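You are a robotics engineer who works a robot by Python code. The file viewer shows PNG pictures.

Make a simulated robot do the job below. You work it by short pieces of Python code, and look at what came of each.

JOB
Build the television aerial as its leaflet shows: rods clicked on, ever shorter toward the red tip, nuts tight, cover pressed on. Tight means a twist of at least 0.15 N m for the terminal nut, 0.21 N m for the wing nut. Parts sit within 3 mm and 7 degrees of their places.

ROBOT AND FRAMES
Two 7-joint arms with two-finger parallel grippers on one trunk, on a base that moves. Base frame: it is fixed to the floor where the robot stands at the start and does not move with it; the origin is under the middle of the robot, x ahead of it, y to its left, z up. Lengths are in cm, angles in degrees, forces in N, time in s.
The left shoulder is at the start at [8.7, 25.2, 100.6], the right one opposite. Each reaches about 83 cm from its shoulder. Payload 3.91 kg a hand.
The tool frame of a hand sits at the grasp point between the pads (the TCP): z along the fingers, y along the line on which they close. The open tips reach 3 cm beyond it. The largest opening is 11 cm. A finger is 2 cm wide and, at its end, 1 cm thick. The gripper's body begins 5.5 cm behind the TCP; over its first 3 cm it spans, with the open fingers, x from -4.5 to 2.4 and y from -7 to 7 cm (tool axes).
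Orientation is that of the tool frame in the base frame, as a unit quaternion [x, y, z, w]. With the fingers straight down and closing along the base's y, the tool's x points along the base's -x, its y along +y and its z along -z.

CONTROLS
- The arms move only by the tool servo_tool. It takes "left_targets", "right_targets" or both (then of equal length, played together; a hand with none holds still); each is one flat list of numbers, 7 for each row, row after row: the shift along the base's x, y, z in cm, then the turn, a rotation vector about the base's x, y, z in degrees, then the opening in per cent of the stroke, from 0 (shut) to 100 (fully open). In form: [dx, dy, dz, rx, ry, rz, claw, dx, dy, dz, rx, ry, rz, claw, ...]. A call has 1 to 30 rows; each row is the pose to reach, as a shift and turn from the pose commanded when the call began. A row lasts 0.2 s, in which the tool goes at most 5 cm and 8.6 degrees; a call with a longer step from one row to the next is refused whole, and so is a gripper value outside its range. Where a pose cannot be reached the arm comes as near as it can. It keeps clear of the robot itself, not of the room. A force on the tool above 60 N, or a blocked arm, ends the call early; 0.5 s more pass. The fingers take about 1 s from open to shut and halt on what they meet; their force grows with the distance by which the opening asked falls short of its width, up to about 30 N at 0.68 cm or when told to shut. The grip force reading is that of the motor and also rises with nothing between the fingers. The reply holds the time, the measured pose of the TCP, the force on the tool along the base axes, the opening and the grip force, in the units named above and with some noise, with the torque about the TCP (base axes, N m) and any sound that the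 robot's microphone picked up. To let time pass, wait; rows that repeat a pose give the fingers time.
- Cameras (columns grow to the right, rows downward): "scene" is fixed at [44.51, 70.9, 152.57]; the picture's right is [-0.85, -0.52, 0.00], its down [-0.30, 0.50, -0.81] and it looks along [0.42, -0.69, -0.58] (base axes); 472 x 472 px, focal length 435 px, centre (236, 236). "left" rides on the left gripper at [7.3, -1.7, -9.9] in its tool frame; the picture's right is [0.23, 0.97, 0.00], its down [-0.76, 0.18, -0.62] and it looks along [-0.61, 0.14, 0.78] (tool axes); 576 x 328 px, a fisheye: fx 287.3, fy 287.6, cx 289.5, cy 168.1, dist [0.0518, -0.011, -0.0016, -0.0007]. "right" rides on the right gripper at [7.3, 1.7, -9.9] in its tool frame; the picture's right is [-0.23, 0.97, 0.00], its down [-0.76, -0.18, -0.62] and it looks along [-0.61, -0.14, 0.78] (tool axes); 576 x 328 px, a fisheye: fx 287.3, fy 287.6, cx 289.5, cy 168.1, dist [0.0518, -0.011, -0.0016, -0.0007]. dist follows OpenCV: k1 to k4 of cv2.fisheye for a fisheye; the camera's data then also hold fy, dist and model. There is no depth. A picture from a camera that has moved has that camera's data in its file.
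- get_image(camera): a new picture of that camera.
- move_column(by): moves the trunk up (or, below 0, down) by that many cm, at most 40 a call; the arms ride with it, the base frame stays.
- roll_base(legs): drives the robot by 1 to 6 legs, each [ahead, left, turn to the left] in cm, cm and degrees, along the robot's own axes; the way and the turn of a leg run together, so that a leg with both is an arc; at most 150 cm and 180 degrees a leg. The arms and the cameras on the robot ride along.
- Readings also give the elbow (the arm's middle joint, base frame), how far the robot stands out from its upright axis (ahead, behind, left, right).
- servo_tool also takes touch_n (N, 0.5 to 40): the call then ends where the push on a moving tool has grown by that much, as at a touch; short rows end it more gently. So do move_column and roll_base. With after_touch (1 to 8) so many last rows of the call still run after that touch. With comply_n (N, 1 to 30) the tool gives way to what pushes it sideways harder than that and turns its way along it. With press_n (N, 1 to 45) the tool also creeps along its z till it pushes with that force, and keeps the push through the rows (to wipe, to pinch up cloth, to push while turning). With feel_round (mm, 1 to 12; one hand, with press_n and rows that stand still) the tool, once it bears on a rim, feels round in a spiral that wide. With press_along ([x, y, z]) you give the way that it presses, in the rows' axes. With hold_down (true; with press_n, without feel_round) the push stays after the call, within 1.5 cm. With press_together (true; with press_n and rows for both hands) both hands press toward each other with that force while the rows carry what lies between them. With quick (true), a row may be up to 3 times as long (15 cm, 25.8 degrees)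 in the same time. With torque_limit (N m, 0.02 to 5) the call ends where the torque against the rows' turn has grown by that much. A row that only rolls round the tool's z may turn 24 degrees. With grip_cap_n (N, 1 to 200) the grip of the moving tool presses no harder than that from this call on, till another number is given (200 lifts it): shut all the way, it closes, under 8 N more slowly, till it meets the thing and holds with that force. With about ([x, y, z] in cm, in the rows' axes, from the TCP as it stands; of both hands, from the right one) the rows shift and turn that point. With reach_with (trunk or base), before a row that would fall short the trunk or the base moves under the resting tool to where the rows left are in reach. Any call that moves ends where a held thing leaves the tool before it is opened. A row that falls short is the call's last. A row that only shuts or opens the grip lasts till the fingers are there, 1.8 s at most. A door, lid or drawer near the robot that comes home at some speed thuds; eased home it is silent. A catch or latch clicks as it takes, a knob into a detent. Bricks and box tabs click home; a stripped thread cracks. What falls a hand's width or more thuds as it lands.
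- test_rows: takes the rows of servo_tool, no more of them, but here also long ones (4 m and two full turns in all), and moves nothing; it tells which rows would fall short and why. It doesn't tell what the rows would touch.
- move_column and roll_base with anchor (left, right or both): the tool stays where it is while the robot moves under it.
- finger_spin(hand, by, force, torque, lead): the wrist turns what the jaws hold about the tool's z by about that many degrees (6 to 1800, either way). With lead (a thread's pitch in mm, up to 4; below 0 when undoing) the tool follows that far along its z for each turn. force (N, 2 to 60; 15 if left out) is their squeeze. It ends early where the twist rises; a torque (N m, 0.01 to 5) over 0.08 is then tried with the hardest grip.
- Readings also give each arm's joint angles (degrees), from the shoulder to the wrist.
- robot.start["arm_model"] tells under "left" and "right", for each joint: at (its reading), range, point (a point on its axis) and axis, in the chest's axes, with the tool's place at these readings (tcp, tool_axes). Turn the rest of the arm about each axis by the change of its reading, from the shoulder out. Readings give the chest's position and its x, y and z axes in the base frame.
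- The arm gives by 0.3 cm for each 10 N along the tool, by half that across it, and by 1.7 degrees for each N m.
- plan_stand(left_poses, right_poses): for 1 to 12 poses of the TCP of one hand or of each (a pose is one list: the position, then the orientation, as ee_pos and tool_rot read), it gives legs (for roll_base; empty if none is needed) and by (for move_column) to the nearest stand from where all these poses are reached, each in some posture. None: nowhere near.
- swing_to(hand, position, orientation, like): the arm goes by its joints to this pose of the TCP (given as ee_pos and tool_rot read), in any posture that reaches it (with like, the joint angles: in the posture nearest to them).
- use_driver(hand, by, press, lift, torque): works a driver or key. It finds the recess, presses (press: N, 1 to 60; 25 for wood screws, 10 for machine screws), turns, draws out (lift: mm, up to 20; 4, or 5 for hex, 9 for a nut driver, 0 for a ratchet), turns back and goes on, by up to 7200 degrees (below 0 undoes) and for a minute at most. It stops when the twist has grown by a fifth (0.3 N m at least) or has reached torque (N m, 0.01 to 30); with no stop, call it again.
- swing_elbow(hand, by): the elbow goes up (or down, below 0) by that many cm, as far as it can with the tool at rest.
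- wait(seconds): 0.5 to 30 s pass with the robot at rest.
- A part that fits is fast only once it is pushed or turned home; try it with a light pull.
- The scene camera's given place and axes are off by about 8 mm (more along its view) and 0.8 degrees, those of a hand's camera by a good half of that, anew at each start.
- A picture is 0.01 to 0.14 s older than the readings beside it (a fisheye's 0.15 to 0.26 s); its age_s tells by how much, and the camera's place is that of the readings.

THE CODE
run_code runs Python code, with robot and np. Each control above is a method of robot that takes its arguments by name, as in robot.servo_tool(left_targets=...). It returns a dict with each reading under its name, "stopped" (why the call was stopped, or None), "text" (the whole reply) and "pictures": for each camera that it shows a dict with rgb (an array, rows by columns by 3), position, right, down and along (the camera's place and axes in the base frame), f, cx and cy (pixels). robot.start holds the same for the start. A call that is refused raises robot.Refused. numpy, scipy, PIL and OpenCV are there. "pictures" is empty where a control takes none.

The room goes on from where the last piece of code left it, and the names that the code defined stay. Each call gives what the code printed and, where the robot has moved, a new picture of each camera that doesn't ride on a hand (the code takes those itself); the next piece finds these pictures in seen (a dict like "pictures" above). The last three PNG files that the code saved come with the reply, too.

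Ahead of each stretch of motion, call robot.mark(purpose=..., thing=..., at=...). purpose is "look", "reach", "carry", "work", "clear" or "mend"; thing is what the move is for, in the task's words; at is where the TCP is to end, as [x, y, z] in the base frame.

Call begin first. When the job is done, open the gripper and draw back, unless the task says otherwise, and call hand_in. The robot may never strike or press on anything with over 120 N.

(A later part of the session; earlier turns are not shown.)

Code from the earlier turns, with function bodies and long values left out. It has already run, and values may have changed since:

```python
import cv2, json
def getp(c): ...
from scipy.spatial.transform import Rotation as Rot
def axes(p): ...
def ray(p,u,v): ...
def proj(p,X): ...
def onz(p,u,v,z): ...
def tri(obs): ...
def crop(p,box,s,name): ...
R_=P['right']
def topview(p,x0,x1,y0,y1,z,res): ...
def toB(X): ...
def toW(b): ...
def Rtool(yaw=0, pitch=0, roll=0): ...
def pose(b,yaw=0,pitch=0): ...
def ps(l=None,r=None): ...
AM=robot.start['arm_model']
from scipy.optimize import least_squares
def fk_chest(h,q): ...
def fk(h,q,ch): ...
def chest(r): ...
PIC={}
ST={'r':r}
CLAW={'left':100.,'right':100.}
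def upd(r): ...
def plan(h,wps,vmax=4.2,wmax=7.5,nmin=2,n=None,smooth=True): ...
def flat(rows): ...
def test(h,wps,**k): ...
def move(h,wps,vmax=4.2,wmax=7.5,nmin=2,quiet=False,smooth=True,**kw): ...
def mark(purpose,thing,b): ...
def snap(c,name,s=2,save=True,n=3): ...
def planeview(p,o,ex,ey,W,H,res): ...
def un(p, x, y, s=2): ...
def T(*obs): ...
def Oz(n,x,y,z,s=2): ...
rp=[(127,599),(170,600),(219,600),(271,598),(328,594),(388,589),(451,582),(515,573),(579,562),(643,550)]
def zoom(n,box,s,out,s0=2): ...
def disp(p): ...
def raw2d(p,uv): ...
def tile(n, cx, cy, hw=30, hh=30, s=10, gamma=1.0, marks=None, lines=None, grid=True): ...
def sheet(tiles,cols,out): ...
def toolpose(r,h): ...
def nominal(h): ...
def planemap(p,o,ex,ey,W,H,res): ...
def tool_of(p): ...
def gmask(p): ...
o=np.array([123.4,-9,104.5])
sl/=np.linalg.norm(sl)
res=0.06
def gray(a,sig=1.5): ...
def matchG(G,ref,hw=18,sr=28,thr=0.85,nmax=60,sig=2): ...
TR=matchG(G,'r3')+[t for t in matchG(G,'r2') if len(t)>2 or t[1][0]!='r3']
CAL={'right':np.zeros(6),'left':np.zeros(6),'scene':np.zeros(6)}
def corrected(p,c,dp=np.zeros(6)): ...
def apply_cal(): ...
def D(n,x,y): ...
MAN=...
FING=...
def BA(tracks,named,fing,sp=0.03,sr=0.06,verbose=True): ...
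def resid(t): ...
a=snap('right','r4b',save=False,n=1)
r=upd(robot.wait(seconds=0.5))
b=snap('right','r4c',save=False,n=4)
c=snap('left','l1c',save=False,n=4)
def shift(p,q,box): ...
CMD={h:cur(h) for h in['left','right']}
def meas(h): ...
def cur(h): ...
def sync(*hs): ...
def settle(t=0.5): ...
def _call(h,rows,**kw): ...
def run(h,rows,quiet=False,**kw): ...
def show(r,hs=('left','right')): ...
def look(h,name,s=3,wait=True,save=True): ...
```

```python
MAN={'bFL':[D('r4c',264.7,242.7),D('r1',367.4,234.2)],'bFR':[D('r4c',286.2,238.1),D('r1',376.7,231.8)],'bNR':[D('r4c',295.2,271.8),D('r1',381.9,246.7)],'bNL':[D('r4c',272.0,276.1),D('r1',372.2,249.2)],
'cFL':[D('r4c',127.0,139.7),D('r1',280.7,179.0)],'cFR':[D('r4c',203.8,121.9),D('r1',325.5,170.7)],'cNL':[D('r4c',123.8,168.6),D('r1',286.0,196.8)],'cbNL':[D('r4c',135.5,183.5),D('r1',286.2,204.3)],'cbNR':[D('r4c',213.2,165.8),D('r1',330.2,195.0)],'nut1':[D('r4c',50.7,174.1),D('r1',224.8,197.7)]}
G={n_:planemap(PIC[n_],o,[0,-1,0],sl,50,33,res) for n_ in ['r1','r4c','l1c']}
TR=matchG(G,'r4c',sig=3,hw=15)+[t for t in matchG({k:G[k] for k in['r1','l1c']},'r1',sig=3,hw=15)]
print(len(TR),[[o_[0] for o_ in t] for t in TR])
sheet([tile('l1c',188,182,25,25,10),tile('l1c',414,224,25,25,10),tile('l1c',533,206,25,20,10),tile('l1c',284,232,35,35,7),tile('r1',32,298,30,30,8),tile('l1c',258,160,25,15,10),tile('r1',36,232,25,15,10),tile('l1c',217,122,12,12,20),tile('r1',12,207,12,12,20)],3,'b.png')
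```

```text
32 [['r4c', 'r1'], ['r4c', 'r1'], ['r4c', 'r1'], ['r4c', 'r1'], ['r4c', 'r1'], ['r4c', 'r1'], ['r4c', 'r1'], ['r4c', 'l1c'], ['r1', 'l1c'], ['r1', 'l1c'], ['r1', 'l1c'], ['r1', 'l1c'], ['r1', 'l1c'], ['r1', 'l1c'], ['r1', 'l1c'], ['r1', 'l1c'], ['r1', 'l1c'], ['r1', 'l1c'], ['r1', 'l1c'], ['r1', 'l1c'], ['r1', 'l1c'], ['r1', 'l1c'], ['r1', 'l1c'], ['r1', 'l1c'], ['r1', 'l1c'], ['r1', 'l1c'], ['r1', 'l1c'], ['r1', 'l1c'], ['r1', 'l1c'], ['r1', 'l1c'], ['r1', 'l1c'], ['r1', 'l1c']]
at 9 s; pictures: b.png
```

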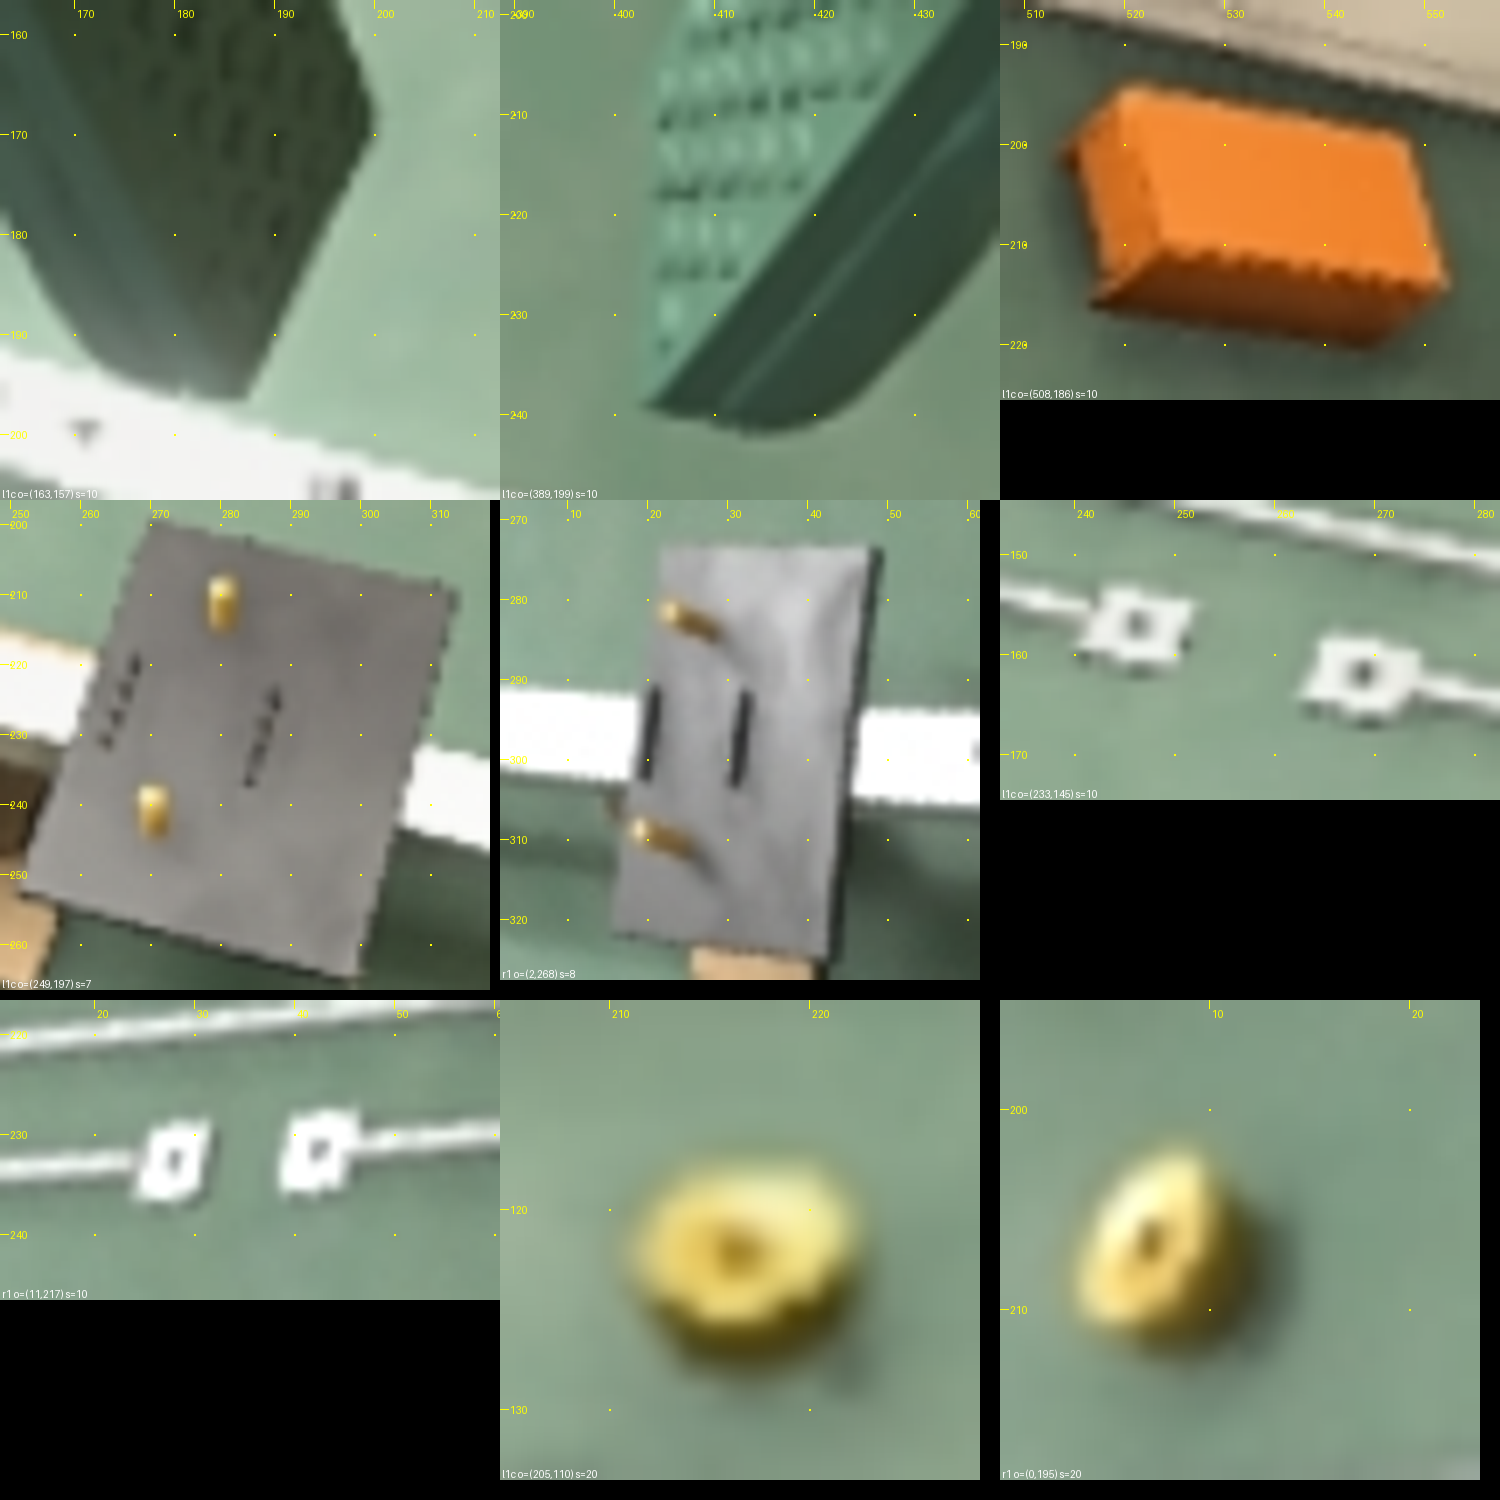

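```python
MAN['cFL'].append(D('l1c',520.0,194.0));MAN['cFR'].append(D('l1c',548.0,199.3));MAN['cNL'].append(D('l1c',524.0,210.0));MAN['cbNR'].append(D('l1c',546,220.5))
for k,a,b in [('pFL',(269.5,199.2),(21.7,273.2)),('pFR',(314.2,209.0),(47.8,273.3)),('pNL',(251.0,252.6),(15.3,321.8)),('pNR',(299.3,264.6),(42.6,324.8)),('postF',(280.2,209.0),(22.7,281.4)),('postN',(270.3,238.9),(18.9,308.9)),('tabL',(246.3,157.1),(28.0,232.6)),('tabR',(269.0,161.9),(42.5,231.6)),('nut2',(216.4,122.0),(7.1,206.4))]:
    MAN[k]=[D('l1c',*a),D('r1',*b)]
FING+=[('l1c',1,1,187.0,196.7),('l1c',-1,1,200.3,169.0),('l1c',1,-1,402.5,239.0),('l1c',-1,-1,403.8,204.5)]
LOOSE={'r1':(0.08,0.12)}
PLANES=[]
def BA(tracks,named,fing,sp=0.03,sr=0.06,verbose=True,extra=None):
    tr=list(tracks)+list(named.values());names=sorted({o_[0] for t in tr for o_ in t});cams=sorted({PIC[n_]['cam'] for n_ in names}|{PIC[f[0]]['cam'] for f in fing})
    X0=np.array([tri([(PIC[n_],u,v) for n_,u,v in t])[0] for t in tr]);nc=6*len(cams);npo=6*len(names);k0=nc+npo+3
    ob={n_:np.array([(i,o_[1],o_[2]) for i,t in enumerate(tr) for o_ in t if o_[0]==n_]) for n_ in names}
    sig=np.concatenate([[LOOSE.get(n_,(sp,sr))[0]]*3+[LOOSE.get(n_,(sp,sr))[1]]*3 for n_ in names])
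    TP={f[0]:tool_of(PIC[f[0]]) for f in fing};keys=list(named)
    def f(x):
        X=x[k0:].reshape(-1,3);g=x[nc+npo:k0];out=[]
        for j,n_ in enumerate(names):
            p=PIC[n_];c=x[6*cams.index(p['cam']):][:6];dp=x[nc+6*j:][:6];a=ob[n_]
            out.append(((proj(corrected(p,c,dp),X[a[:,0].astype(int)])-a[:,1:])/0.4).ravel())
        for n_,sx,sy,u,v in fing:
            p=PIC[n_];h=p['cam'];c=x[6*cams.index(h):][:6];e,R=TP[n_]
            P_=e+R@np.array([sx*(1+g[0]),sy*(p['r'][h+'_width']/2+g[1]),3+g[2]])
            out.append((proj(corrected(p,c),P_)-raw2d(p,[u,v]))/0.6)
        out.append(x[:nc]/np.tile([.5,.5,.5,.5,.5,.5],len(cams)));out.append(x[nc:nc+npo]/sig);out.append(g/np.array([.1,.1,.15]))
        if extra: out.append(extra({k:toB(X[len(tracks)+i]) for i,k in enumerate(keys)}))
        return np.concatenate(out)
    x0=np.r_[np.concatenate([CAL[c] for c in cams]),np.zeros(npo+3),X0.ravel()]
    s=least_squares(f,x0,max_nfev=6);s=least_squares(f,s.x,loss='cauchy',f_scale=2.5,max_nfev=15)
    x=s.x;C=np.linalg.pinv(s.jac.T@s.jac);sd=np.sqrt(np.diag(C))
    for i,c in enumerate(cams): print(c,x[6*i:6*i+6],'sd',sd[6*i:6*i+6]);CAL[c]=x[6*i:6*i+6].copy()
    nob=2*sum(len(a) for a in ob.values())
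    print('finger',x[nc+npo:k0],sd[nc+npo:k0],'median res',np.median(np.abs(s.fun[:nob]))*.4,'n>3s',(np.abs(s.fun[:nob])>3).sum(),'/',nob,'\nfing res',s.fun[nob:nob+2*len(fing)]*.6)
    if verbose:
        for j,n_ in enumerate(names): print(n_,x[nc+6*j:][:6])
    X=toB(x[k0:].reshape(-1,3));apply_cal()
    return {k:X[len(tracks)+i] for i,k in enumerate(named)}
def ex(d): return np.array([d['pFL'][2]-d['pFR'][2],d['pFL'][2]-d['pNL'][2],d['pNL'][2]-d['pNR'][2],d['postF'][2]-d['postN'][2],d['nut1'][2]-d['nut2'][2],d['tabL'][2]-d['tabR'][2],d['cFL'][2]-d['cFR'][2],d['cFL'][2]-d['cNL'][2],d['bFL'][2]-d['bNR'][2],d['bFR'][2]-d['bNL'][2]])/0.03
out=BA(TR,MAN,FING,extra=ex)
for k,v in out.items(): print(k,v)
```

```text
left [ 0.37 -0.03  0.32  0.43 -0.34 -0.49] sd [0.05 0.11 0.14 0.24 0.16 0.1 ]
right [ 0.66 -0.19  0.5  -0.73 -0.27  0.18] sd [0.05 0.11 0.14 0.28 0.18 0.12]
finger [-0.03  0.11 -0.07] [0.01 0.03 0.15] median res 0.04736876458028405 n>3s 2 / 212 
fing res [ 0.1  -0.03 -0.26 -0.51  0.53 -0.16 -0.3   0.91  0.05  0.34 -0.05 -0.28  0.21 -0.1  -0.3   0.71 -0.45  0.03  0.64 -0.61]
l1c [ 0.   -0.   -0.   -0.   -0.01  0.01]
r1 [-0.04  0.01  0.01  0.06  0.01 -0.06]
r4c [ 0.   -0.   -0.   -0.    0.01  0.01]
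bFL [ 91.96 -38.53  80.97]
bFR [ 92.   -40.11  80.94]
bNR [ 89.42 -40.15  80.97]
bNL [ 89.46 -38.55  80.94]
cFL [104.57 -26.91  81.12]
cFR [104.96 -34.88  81.12]
cNL [100.95 -27.11  81.12]
cbNL [100.99 -27.16  78.57]
cbNR [101.27 -35.13  78.82]
nut1 [103.32 -16.81  79.79]
pFL [89.56 17.93 85.91]
pFR [89.67 11.67 85.92]
pNL [81.47 17.8  85.91]
pNR [81.61 11.6  85.9 ]
postF [87.78 15.83 87.25]
postN [83.4  15.8  87.25]
tabL [100.78  26.52  78.96]
tabR [100.82  22.09  78.96]
nut2 [107.28  35.62  79.79]
at 9 s; pictures: none, as the robot has not moved
```

```python
R_['cam']='right';R_['r']=robot.start;PIC['R0']=R_;apply_cal()
print('wall floor',Oz('R0',398,10,0),Oz('R0',415,125,0))
def Od(n,x,y,z): return toB(onz(PIC[n],*raw2d(PIC[n],[x,y]),z))
def Td(*obs):
    X,e=tri([(PIC[n],*raw2d(PIC[n],[x,y])) for n,x,y in obs]);return toB(X),e
def Pd(n,b): return raw2d(PIC[n],proj(PIC[n],toW(b)))
sheet([tile('r4c',475,280,35,35,10,gamma=.5),tile('r4c',320,218,35,35,10,gamma=.5),tile('l1c',388,174,25,18,14,gamma=.6),tile('l1c',185,205,45,25,8)],2,'a.png')
```

```text
wall floor [360.88  62.61   0.  ] [232.5   31.53   0.  ]
at 9 s; pictures: a.png
```

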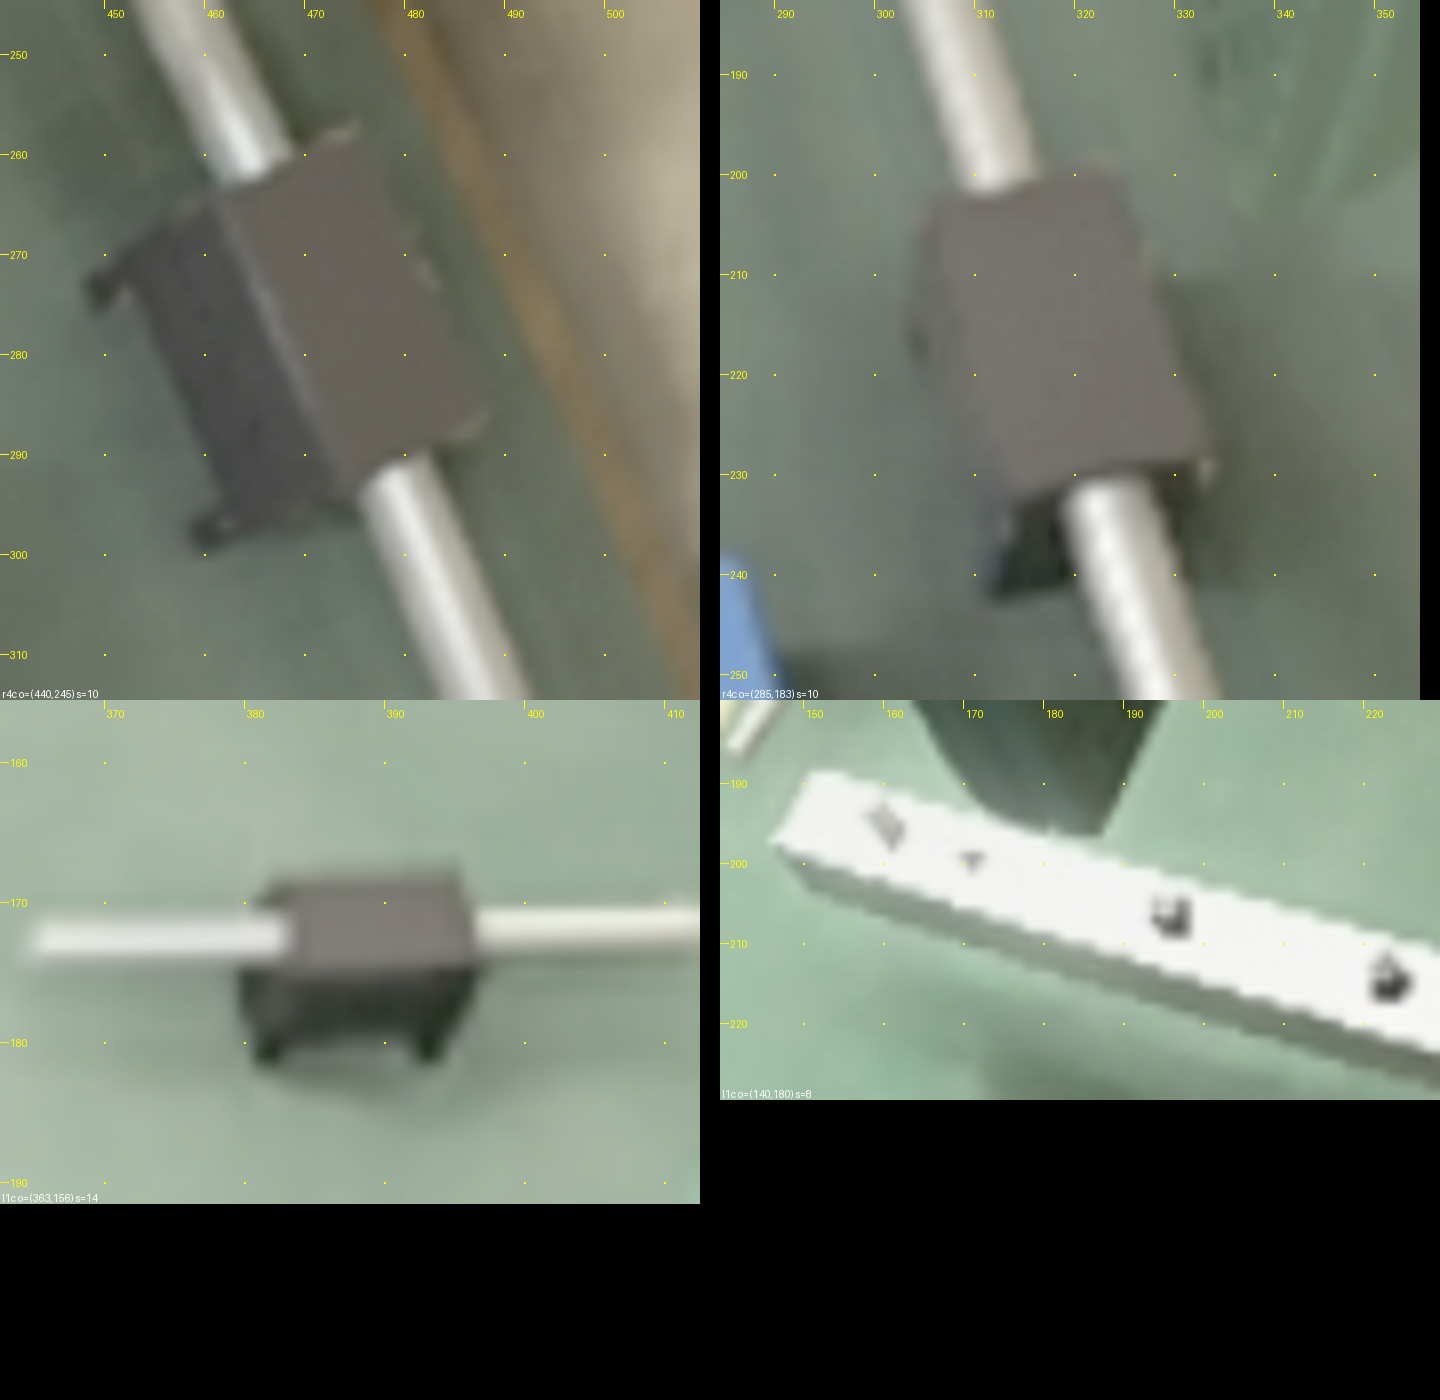

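```python
print('wall floor',toB(onz(R_,398/2,10/2,0)),toB(onz(R_,415/2,125/2,0)))
def Ov(n,x,y,v):
    o_,d=ray(PIC[n],*raw2d(PIC[n],[x,y]));o_=toB(o_);d=toB(d);return o_+d*(v-o_[1])/d[1]
def Ou(n,x,y,u):
    o_,d=ray(PIC[n],*raw2d(PIC[n],[x,y]));o_=toB(o_);d=toB(d);return o_+d*(u-o_[0])/d[0]
J=[Od('r4c',*q,80.95) for q in[(461.3,263.3),(472.5,294),(475.5,257),(488,287)]];print(J)
vv=(J[0][1]+J[1][1])/2
for q in[(452.5,272),(457,285),(462,296),(448,273),(459,299.5)]: print(Ov('r4c',*q,vv))
print('H',[Od('r4c',*q,80.95) for q in[(305.5,203),(323.5,199),(333,228.3),(314,233)]])
print('edge',Od('r4c',500,292,78.7),Od('r4c',503.5,292,78.7),Od('r4c',479,250,78.7),Od('r4c',482,250,78.7))
lp=[(673,483),(735,495),(795,508),(853,519),(909,528),(959,536),(1006,542),(1048,548),(1087,552),(1121,555)]
for a,b in zip(lp,rp): print(T(('l1',*a,2),('r1',*b,2)))
for z in(85.6,86.0): print(Od('l1c',196,206.8,z),Od('l1c',223,214.8,z))
print('boom rear',Od('l1c',150.8,188.2,85.6),Od('l1c',145.7,197.3,85.6),Od('l1c',161,197,85.6),Od('l1c',171,199.5,85.6),Od('l1c',220,208.4,85.6),Od('l1c',220,221,85.6))
```

```text
wall floor [ 46.7 -58.    0. ] [ 72.22 -58.41   0.  ]
[array([ 86.39, -52.36,  80.95]), array([ 83.89, -52.17,  80.95]), array([ 86.39, -53.87,  80.95]), array([ 83.82, -53.78,  80.95])]
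[ 86.17 -52.27  79.5 ]
[ 85.06 -52.27  79.36]
[ 84.08 -52.27  79.41]
[ 86.3  -52.27  78.83]
[ 83.92 -52.27  78.82]
H [array([ 94.46, -42.18,  80.95]), array([ 94.49, -43.64,  80.95]), array([ 91.94, -43.61,  80.95]), array([ 91.91, -42.15,  80.95])]
edge [ 82.85 -56.57  78.7 ] [ 82.69 -56.94  78.7 ] [ 87.07 -56.39  78.7 ] [ 86.96 -56.7   78.7 ]
(array([85.76,  7.84, 85.83]), [0.06, 0.06])
(array([85.8 ,  3.78, 85.9 ]), [0.11, 0.11])
(array([85.84, -0.3 , 85.75]), [0.1, 0.1])
(array([85.88, -4.38, 85.74]), [0.07, 0.07])
(array([85.95, -8.54, 85.77]), [0.05, 0.05])
(array([ 86.  , -12.61,  85.66]), [0.05, 0.05])
(array([ 86.06, -16.74,  85.64]), [0.06, 0.06])
(array([ 86.1 , -20.86,  85.55]), [0.03, 0.03])
(array([ 86.14, -24.97,  85.59]), [0.02, 0.02])
(array([ 86.23, -29.16,  85.43]), [0.05, 0.05])
[85.53 27.59 85.6 ] [85.54 23.36 85.6 ]
[85.35 27.38 86.  ] [85.36 23.2  86.  ]
boom rear [86.19 36.04 85.6 ] [84.5  35.97 85.6 ] [85.34 33.57 85.6 ] [85.45 31.81 85.6 ] [86.34 24.16 85.6 ] [84.53 23.39 85.6 ]
at 9 s; pictures: none, as the robot has not moved
```

```python
def sim(h,q,ch,poses,Wt=None,steps=4):
    """min-norm following of (posB,Rot) poses; returns q list, elbow list, error"""
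    q=np.array(q,float);rng=np.array(AM[h]['range']);out=[]
    Wi=np.diag(np.ones(7) if Wt is None else Wt)
    p0,R0,_,_=fk(h,q,ch);R0=Rot.from_matrix(R0)
    for pb,Rt in poses:
        pt=toW(pb);rv=(Rt*R0.inv()).as_rotvec();n=max(2,int(max(np.linalg.norm(pt-p0)/1.5,np.degrees(np.linalg.norm(rv))/3)));worst=[1e9,-1e9]
        for k in range(1,n+3):
            s=min(1,k/n);pk=p0+(pt-p0)*s;Rk=(Rot.from_rotvec(rv*s)*R0).as_matrix()
            for it in range(2):
                p,R,ps_,ax=fk(h,q,ch);J=np.vstack([np.cross(ax,p-ps_).T/100,ax.T*.3])
                e=np.r_[(pk-p)/100,Rot.from_matrix(Rk@R.T).as_rotvec()*.3];W=Wi.copy()
                for rep in range(3):
                    dq=np.degrees(W@J.T@np.linalg.solve(J@W@J.T+1e-5*np.eye(6),e));bad=((q+dq<rng[:,0])|(q+dq>rng[:,1]))&(np.diag(W)>0)
                    if not bad.any(): break
                    W[bad,bad]=0
                q=np.clip(q+np.clip(dq,-8,8),rng[:,0],rng[:,1])
            ev=toB(ps_[3])[1];worst=[min(worst[0],ev),max(worst[1],ev)]
        p,R,ps_,ax=fk(h,q,ch);out.append((q.copy(),toB(ps_[3]),round(float(np.linalg.norm(p-pt)),2),np.round(worst,1)));p0,R0=pt,Rt
    return out
ch=chest(ST['r'])
for o_ in sim('right',PIC['r1']['r']['right_joint angles'],ch,[([108.5,-33,105],Rtool(10,30)),([108,-33,92.5],Rtool(8,19)),([91.5,-40.7,91],Rtool())]): print(*o_)
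print()
for o_ in sim('right',ST['r']['right_joint angles'],ch,[([90.7,-39.3,82.85],Rtool()),([90.7,-39.3,93],Rtool()),([85.5,23.3,93],Rtool()),([85.5,23.3,89],Rtool())]): print(*o_)
print()
for o_ in sim('left',ST['r']['left_joint angles'],ch,[([95,43,100],Rtool()),([97,42,83],Rtool()),([86,27,90],Rtool())]): print(*o_)
```

```text
[  -5.65  130.82   50.03   80.78  -69.03   66.49 -163.64] [ 70.45 -45.16 117.1 ] 0.0 [-45.7 -45.1]
[ -15.37  131.58   45.4    83.49  -69.97   62.92 -160.03] [ 73.23 -44.8  114.  ] 0.0 [-45.3 -44.8]
[   3.87  110.47   34.57  103.9   -72.83   87.17 -152.27] [ 62.97 -52.46 110.64] 0.0 [-52.5 -45.5]

[  -2.99  109.56   29.93  109.41  -78.62   75.69 -147.93] [ 63.79 -52.69 108.87] 0.0 [-52.7 -52.5]
[   7.09  111.59   34.35  105.84  -70.67   88.82 -150.  ] [ 62.67 -52.21 111.64] 0.0 [-52.7 -52.2]
[-35.09 146.59  85.98 114.35 -70.54  92.75 -96.65] [ 80.95 -36.74 110.28] 30.87 [-51.9 -36.7]
[-35.09 146.59  85.98 114.94 -70.54  92.75 -96.08] [ 80.95 -36.74 110.28] 30.98 [-36.7 -36.7]

[ 139.49   54.62  -78.61   85.33  -83.17  113.35 -150.05] [ 69.19  54.43 106.5 ] 0.0 [40.1 54.4]
[ 123.23   56.55  -84.61   90.43  -91.17   93.59 -149.22] [ 69.12  55.11 100.14] 0.0 [54.6 55.3]
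[ 130.23   51.78  -80.24  119.99  -80.52  100.18 -113.69] [ 71.17  53.41 103.09] 0.0 [53.4 55.4]
at 9 s; pictures: none, as the robot has not moved
```

```python
def chest_at(u,v,hd,ch0=None,base0=None):
    r=ST['r'];c,A=chest(r);x,y,h=r['robot x, y, heading'];Rz=Rot.from_euler('z',hd-10-h,degrees=True).as_matrix()
    return toW([u,v,0])+Rz@(c-[x,y,0]),A@Rz.T
def ik(h,ch,pb,Rt,q0,elb=None,we=0.05):
    rng=np.array(AM[h]['range']);pt=toW(pb);Rm=Rt.as_matrix()
    def f(q):
        p,R,ps_,ax=fk(h,q,ch);o=[p-pt,Rot.from_matrix(Rm@R.T).as_rotvec()*30,(q-q0)*0.0005]
        if elb is not None: o.append([(ps_[3][2]-elb)*we])
        return np.concatenate(o)
    s=least_squares(f,np.clip(q0,rng[:,0]+1,rng[:,1]-1),bounds=(rng[:,0],rng[:,1]));return s.x,float(np.linalg.norm(s.fun[:6])),toB(fk(h,s.x,ch)[2][3])
print(toB([42.14,-5.03,0]))
ch2=chest_at(42.4,13.4,3.2);q0=np.array(ST['r']['right_joint angles'])
for zt,ez in[(91,103),(91,108),(96,105),(96,110)]:
    q1,e,el=ik('right',ch2,[90.7,-39.3,zt],Rtool(),np.array([135,55,-85,95,-80,95,-150.]),elb=ez);print(zt,q1,e,el)
    for s in np.linspace(0,1,7):
        p,R,ps_,ax=fk('right',q0+(q1-q0)*s,ch2);print('   ',toB(p),toB(R[:,2]),toB(ps_[3]))
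for o_ in sim('right',q1,ch2,[([90.7,-39.3,82.85],Rtool()),([90.7,-39.3,93],Rtool()),([85.5,23.3,93],Rtool()),([85.5,23.3,89],Rtool()),([93,-43,93],Rtool()),([93,-43,83],Rtool()),([85,-52,83],Rtool(0,0,15))]): print(*o_)
```

```text
[42.37  2.36  0.  ]
91 [ 147.73   82.59  -99.07   93.27  -86.36  102.9  -166.11] 5.406963675015405e-05 [ 60.95 -43.57 102.96]
    [ 91.46 -29.72  91.05] [-0. -0. -1.] [ 62.95 -41.34 110.92]
    [ 88.71 -36.58  92.27] [ 0.02 -0.01 -1.  ] [ 58.13 -42.89 110.07]
    [ 86.35 -40.56  91.29] [ 0.03  0.02 -1.  ] [ 55.14 -43.98 107.31]
    [ 85.67 -41.77  89.33] [ 0.03  0.08 -1.  ] [ 54.53 -44.53 104.03]
    [ 86.76 -41.06  88.  ] [ 0.02  0.11 -0.99] [ 56.02 -44.55 101.66]
    [ 88.82 -39.79  88.44] [ 0.    0.09 -1.  ] [ 58.61 -44.18 101.21]
    [ 90.7 -39.3  91. ] [-0.  0. -1.] [ 60.95 -43.57 102.96]
91 [ 170.     81.31 -124.54   93.26  -83.28   99.33 -166.45] 0.007559892539514919 [ 60.59 -43.49 104.69]
    [ 91.46 -29.72  91.05] [-0. -0. -1.] [ 62.95 -41.34 110.92]
    [ 88.27 -37.09  91.99] [ 0.02 -0.   -1.  ] [ 57.53 -43.02 109.98]
    [ 85.8  -40.82  90.28] [ 0.03  0.06 -1.  ] [ 54.45 -44.15 106.73]
    [ 85.57 -41.2   87.75] [ 0.03  0.14 -0.99] [ 54.32 -44.62 103.17]
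    [ 87.26 -39.74  86.52] [ 0.01  0.16 -0.99] [ 56.43 -44.52 101.17]
    [ 89.47 -38.52  87.61] [-0.    0.12 -0.99] [ 59.15 -44.06 101.75]
    [ 90.71 -39.3   91.  ] [-0. -0. -1.] [ 60.59 -43.49 104.69]
96 [ 159.71   79.72 -105.29   89.94  -83.93  108.51 -166.58] 8.314550626715747e-05 [ 61.77 -43.13 104.95]
    [ 91.46 -29.72  91.05] [-0. -0. -1.] [ 62.95 -41.34 110.92]
    [ 88.47 -36.95  92.74] [ 0.03 -0.   -1.  ] [ 57.79 -43.01 109.89]
    [ 86.08 -40.82  91.93] [ 0.04  0.05 -1.  ] [ 54.89 -44.11 106.75]
    [ 85.74 -41.61  90.31] [ 0.03  0.12 -0.99] [ 54.82 -44.57 103.32]
    [ 87.27 -40.54  89.85] [ 0.02  0.15 -0.99] [ 56.98 -44.44 101.37]
    [ 89.42 -39.27  91.7 ] [ 0.    0.11 -0.99] [ 59.89 -43.89 101.93]
    [ 90.7 -39.3  96. ] [-0.  0. -1.] [ 61.77 -43.13 104.95]
96 [ 170.     78.95 -117.61   89.92  -81.96  106.33 -166.87] 0.008525448374851273 [ 61.44 -43.07 105.97]
    [ 91.46 -29.72  91.05] [-0. -0. -1.] [ 62.95 -41.34 110.92]
    [ 88.27 -37.15  92.54] [ 0.03  0.01 -1.  ] [ 57.52 -43.07 109.82]
    [ 85.88 -40.83  91.33] [ 0.04  0.08 -1.  ] [ 54.63 -44.19 106.44]
    [ 85.83 -41.17  89.45] [ 0.03  0.15 -0.99] [ 54.83 -44.6  102.92]
    [ 87.66 -39.74  89.09] [ 0.01  0.18 -0.98] [ 57.29 -44.4  101.24]
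    [ 89.84 -38.56  91.31] [-0.    0.13 -0.99] [ 60.16 -43.8  102.38]
    [ 90.71 -39.3   96.  ] [-0. -0. -1.] [ 61.44 -43.07 105.97]
[ 159.23   83.59 -125.14   95.67  -86.59   88.19 -166.07] [ 60.17 -43.79 102.65] 0.0 [-43.8 -43.3]
[ 167.76   80.73 -119.03   92.11  -83.13  102.64 -166.52] [ 60.93 -43.37 104.93] 0.0 [-43.8 -43.4]
[ 156.35   -0.19 -104.1    90.74  -58.39   77.46  -93.53] [ 81.08  -6.81 117.14] 0.0 [-43.3  -6.8]
[ 153.46   -0.87 -107.08   92.84  -61.51   73.21  -91.86] [ 81.9   -6.42 115.51] 0.0 [-6.7 -6.4]
[ 157.59   78.49 -109.4    83.58  -85.89  102.49 -170.92] [ 62.55 -42.91 104.83] 0.91 [-43.8  -7.9]
[ 133.1    81.55  -96.61   86.42  -89.67   90.95 -170.92] [ 61.89 -43.38 101.36] 0.63 [-43.7 -43.3]
[  92.27   93.21  -53.81   86.73  -79.88   93.91 -170.92] [ 55.57 -44.6  101.83] 6.07 [-44.6 -43.7]
at 9 s; pictures: none, as the robot has not moved
```

```python
mark('reach','blue rod',[90.7,-39.3,82.9])
r=upd(robot.roll_base(legs=[[0.6,11,0]]));show(r);sync('left','right')
print(toB(r['robot x, y, heading'][:2]+[0]))
ch=chest(r);q0=np.array(r['right_joint angles'])
q1,e,el=ik('right',ch,[90.7,-39.3,94],Rtool(-179.3),np.array([135,70,-85,95,-80,95,14.]),elb=103);print(q1,e,el)
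for s in np.linspace(0,1,7):
    p,R,ps_,ax=fk('right',q0+(q1-q0)*s,ch);print('   ',toB(p),toB(R[:,2]),toB(ps_[3]))
```

```text
t 10.8 stopped None base [44.02, 5.77, -7.1] out [51.7, 32.0, 41.6, 63.1]
left B [ 77.73  22.38 110.38] z [0.0, -0.002, -1.0] y [-0.054, 0.999, -0.002] F [ 0.41  0.58 -0.6 ] M [ 0.   -0.02  0.01] w 11.0 g 0.0 q [149.2, 20.8, -62.5, 105.9, -55.5, 115.1, -81.3] elb [ 78.02  49.81 114.57]
right B [ 91.33 -29.99  91.04] z [-0.002, -0.002, -1.0] y [-0.0, 1.0, -0.002] F [-0.08 -0.12  0.8 ] M [-0.02 -0.02 -0.02] w 2.94 g 0.0 q [4.8, 110.8, 33.3, 103.8, -72.4, 86.9, -152.7] elb [ 62.87 -41.78 110.87]
[42.35 13.33  0.  ]
[141.46  80.98 -87.06  91.51 -86.84 108.71  13.36] 8.965750583983143e-06 [ 61.79 -43.45 102.99]
    [ 91.38 -29.97  90.95] [-0. -0. -1.] [ 62.83 -41.52 110.8 ]
    [ 88.74 -36.67  92.57] [ 0.03 -0.01 -1.  ] [ 58.17 -43.06 109.83]
    [ 86.46 -40.63  92.1 ] [ 0.03  0.02 -1.  ] [ 55.35 -44.13 107.07]
    [ 85.78 -41.94  90.69] [ 0.03  0.08 -1.  ] [ 54.88 -44.65 103.85]
    [ 86.83 -41.38  89.9 ] [ 0.02  0.11 -0.99] [ 56.49 -44.64 101.55]
    [ 88.84 -40.1   90.86] [ 0.    0.09 -1.  ] [ 59.22 -44.19 101.15]
    [ 90.7 -39.3  94. ] [ 0. -0. -1.] [ 61.79 -43.45 102.99]
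at 11 s; pictures: scene
```

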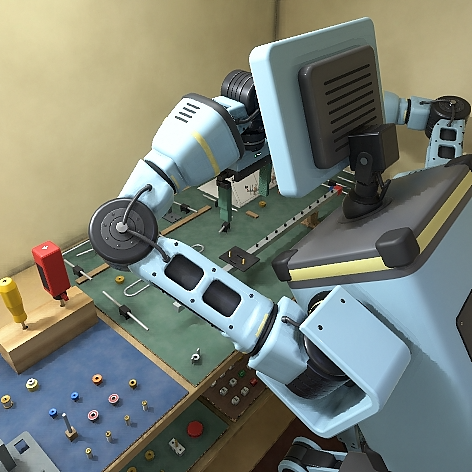

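```python
look('left','l5',2);look('right','r5',2,wait=False);sync('left','right')
def swing(h,b,R,like):
    r=upd(robot.swing_to(hand=h,position=[float(x) for x in toW(b)],orientation=[float(x) for x in R.as_quat()],like=[float(x) for x in like]))
    CMD[h]=(np.array(b,float),R);print([l for l in r['text'].split('\n') if not any(l.startswith(x) for x in ['time_s','left_','right_','trunk travel','robot x','stands out','chest '])]);return r
r=swing('right',[90.7,-39.3,94],Rtool(-179.3),q1);show(r)
look('right','r6');show(ST['r'],('right',))
```

```text
[]
t 16.9 stopped None base [44.02, 5.8, -7.1] out [55.5, 32.0, 41.5, 63.3]
left B [ 77.72  22.35 110.38] z [0.0, -0.002, -1.0] y [-0.054, 0.999, -0.002] F [-0.15  0.28 -0.8 ] M [-0.    0.01 -0.02] w 11.0 g 0.0 q [149.4, 20.9, -62.8, 105.9, -55.4, 114.9, -81.5] elb [ 78.    49.84 114.74]
right B [ 90.63 -39.26  94.03] z [-0.002, -0.0, -1.0] y [0.01, -1.0, 0.0] F [0.14 0.33 0.2 ] M [ 0.02 -0.02 -0.01] w 2.94 g 0.0 q [135.6, 80.9, -80.4, 91.5, -87.7, 109.7, 13.6] elb [ 61.9  -43.22 102.51]
t 17.5 stopped None base [44.02, 5.8, -7.1] out [55.6, 32.0, 41.5, 63.3]
right B [ 90.64 -39.26  94.03] z [-0.002, -0.0, -1.0] y [0.01, -1.0, 0.0] F [-0.44 -0.38  0.  ] M [ 0.01  0.   -0.02] w 2.94 g 0.0 q [135.6, 80.9, -80.4, 91.5, -87.7, 109.7, 13.6] elb [ 61.9  -43.22 102.51]
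at 17 s; pictures: scene, l5.png, r5.png, r6.png
```

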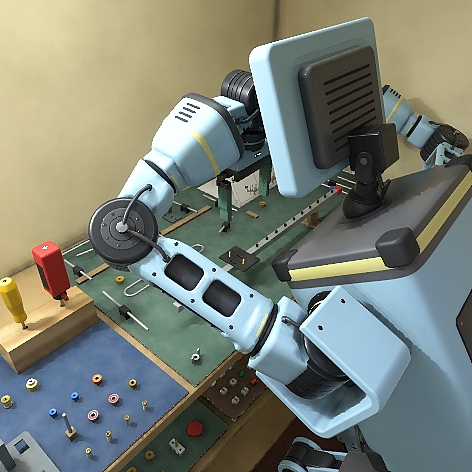

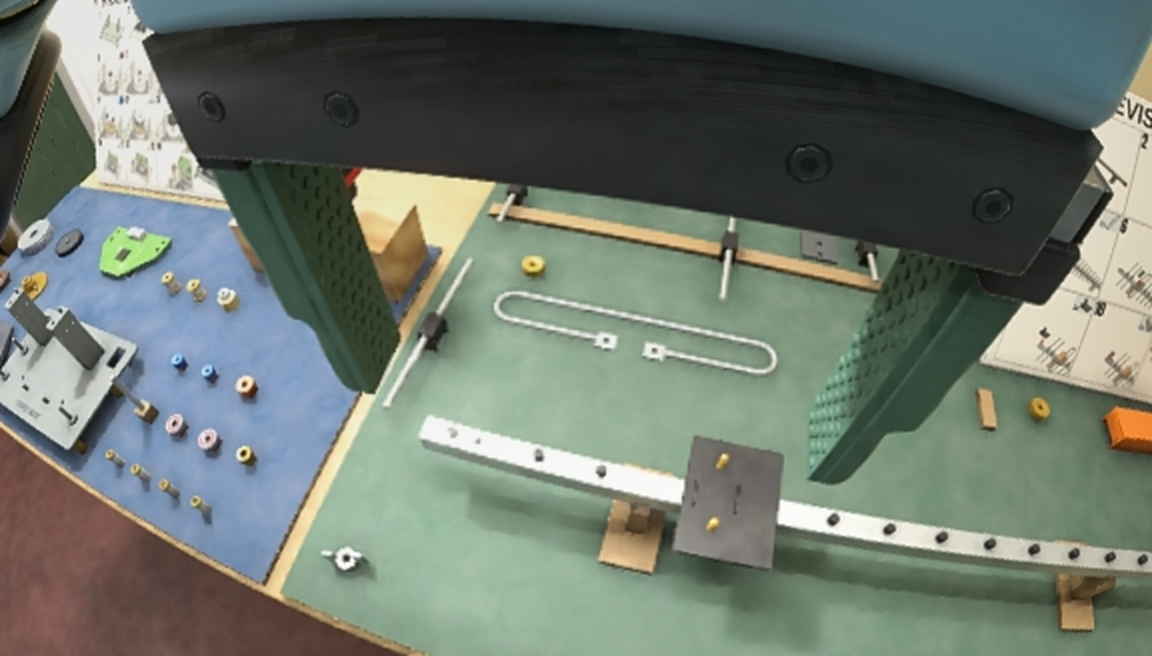

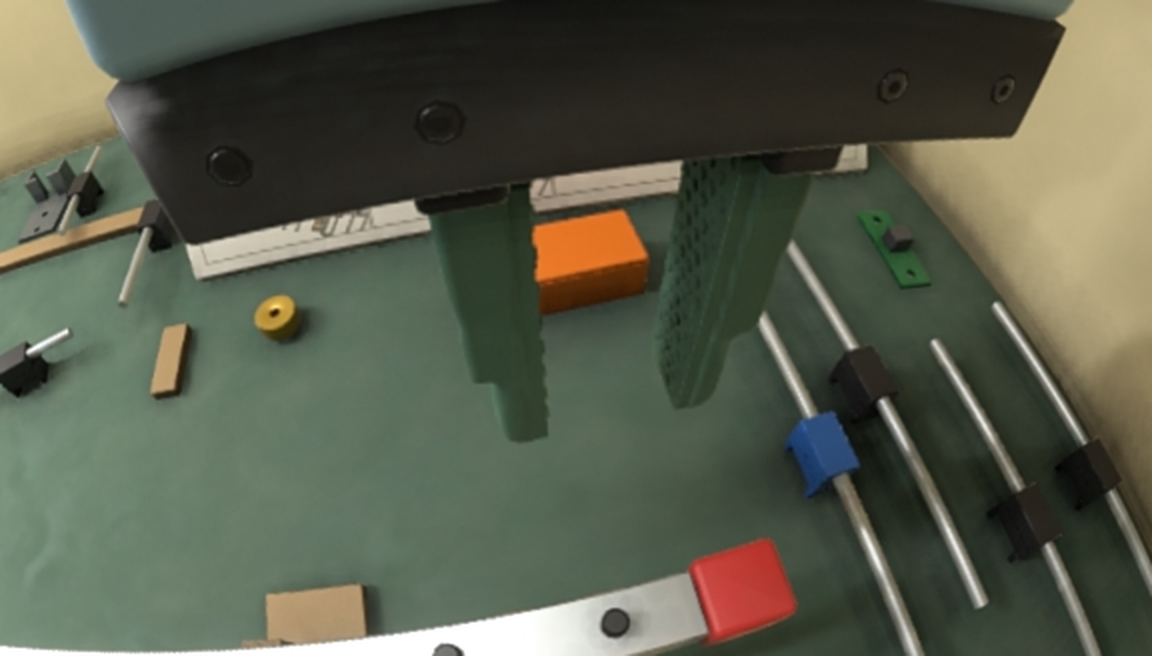

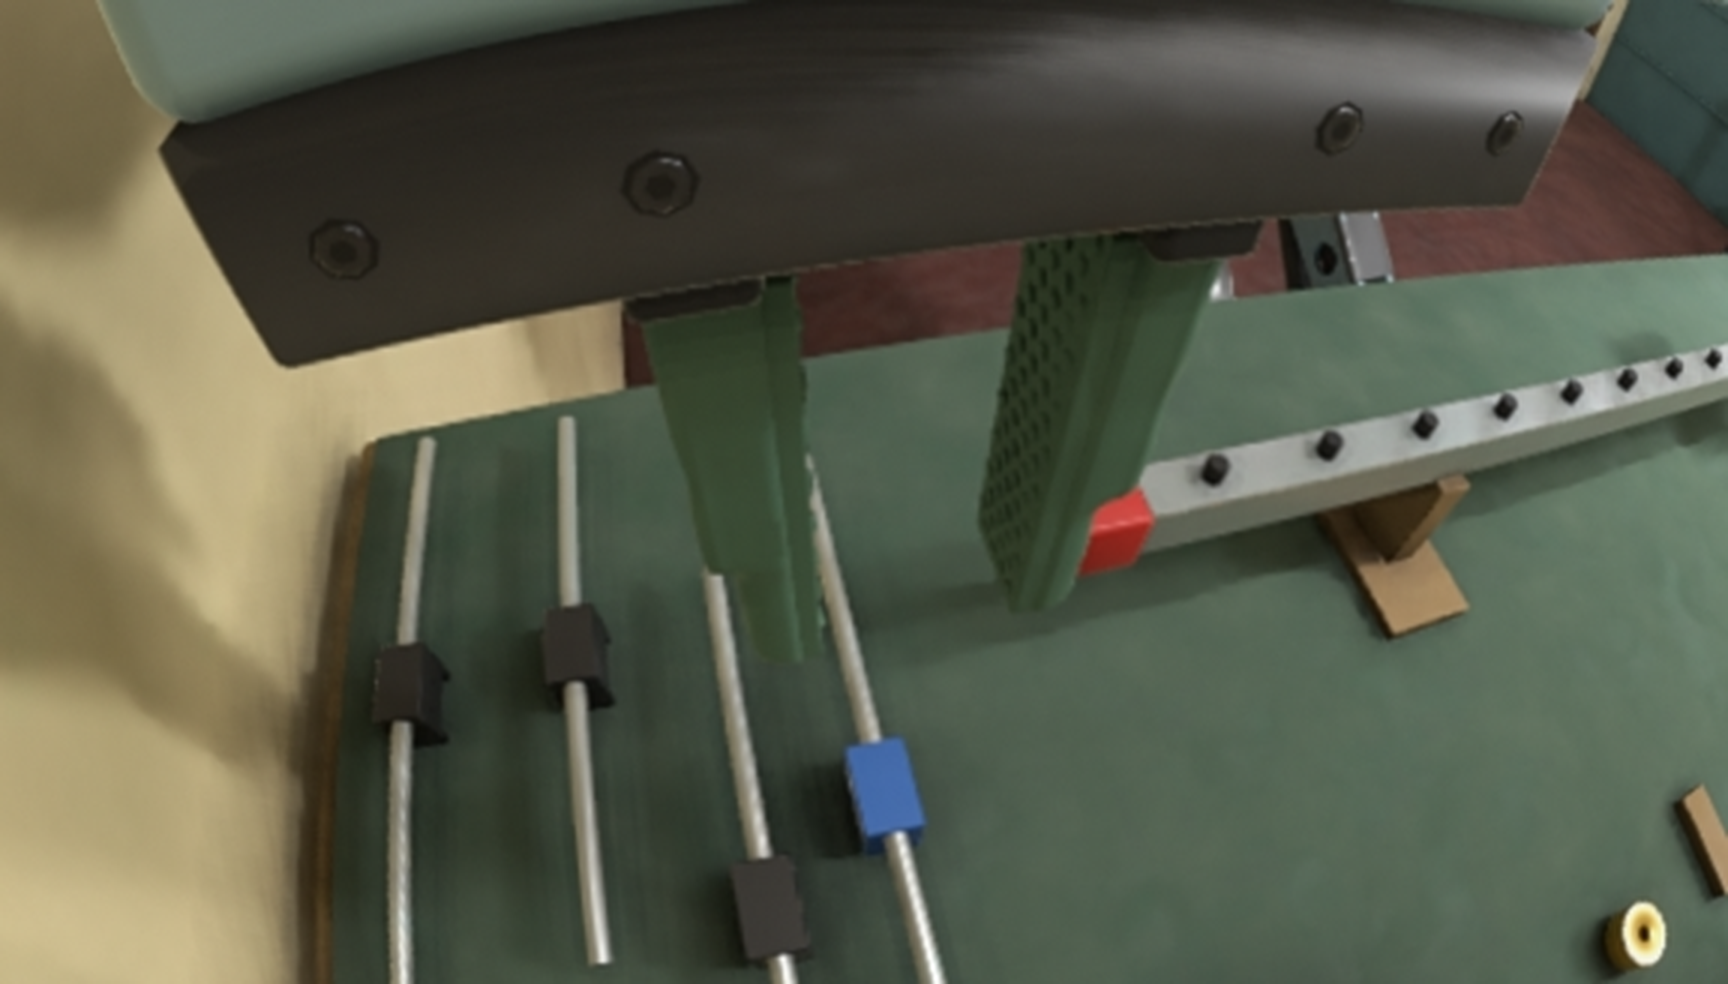

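```python
def tileB(n,b,hw=25,hh=25,s=10,gamma=.8,marks=None,**k):
    c=Pd(n,b);return tile(n,c[0],c[1],hw,hh,s,gamma,marks=[Pd(n,m) for m in(marks or [])],**k)
bc=[out[k] for k in['bFL','bFR','bNR','bNL']]
sheet([tileB('r6',[90.7,-39.3,80.9],marks=bc),tileB('r5',[90.7,-39.3,80.9],marks=bc),tileB('r6',out['nut1'],marks=[out['nut1']]),tileB('r5',out['nut1'],marks=[out['nut1']]),
tileB('l5',[85.6,15,86],36,36,7,marks=[out[k] for k in['pFL','pFR','pNL','pNR','postF','postN']]),tileB('l5',[100.8,24.3,79],marks=[out['tabL'],out['tabR']]),tileB('l5',out['nut2'],marks=[out['nut2']]),tileB('l5',out['nut1'],marks=[out['nut1']]),tileB('l5',[85.5,25.5,85.8])],3,'a.png')
sheet([tileB('r6',[86.2,-27,85.5],35,25,10),tileB('r5',[86.2,-27.,85.5],60,25,7),tileB('r6',[86,-17,85.5],35,25,10),tileB('r6',[86,-5,85.5],35,25,10)],2,'b.png')
```

```text
at 17 s; pictures: a.png, b.png
```

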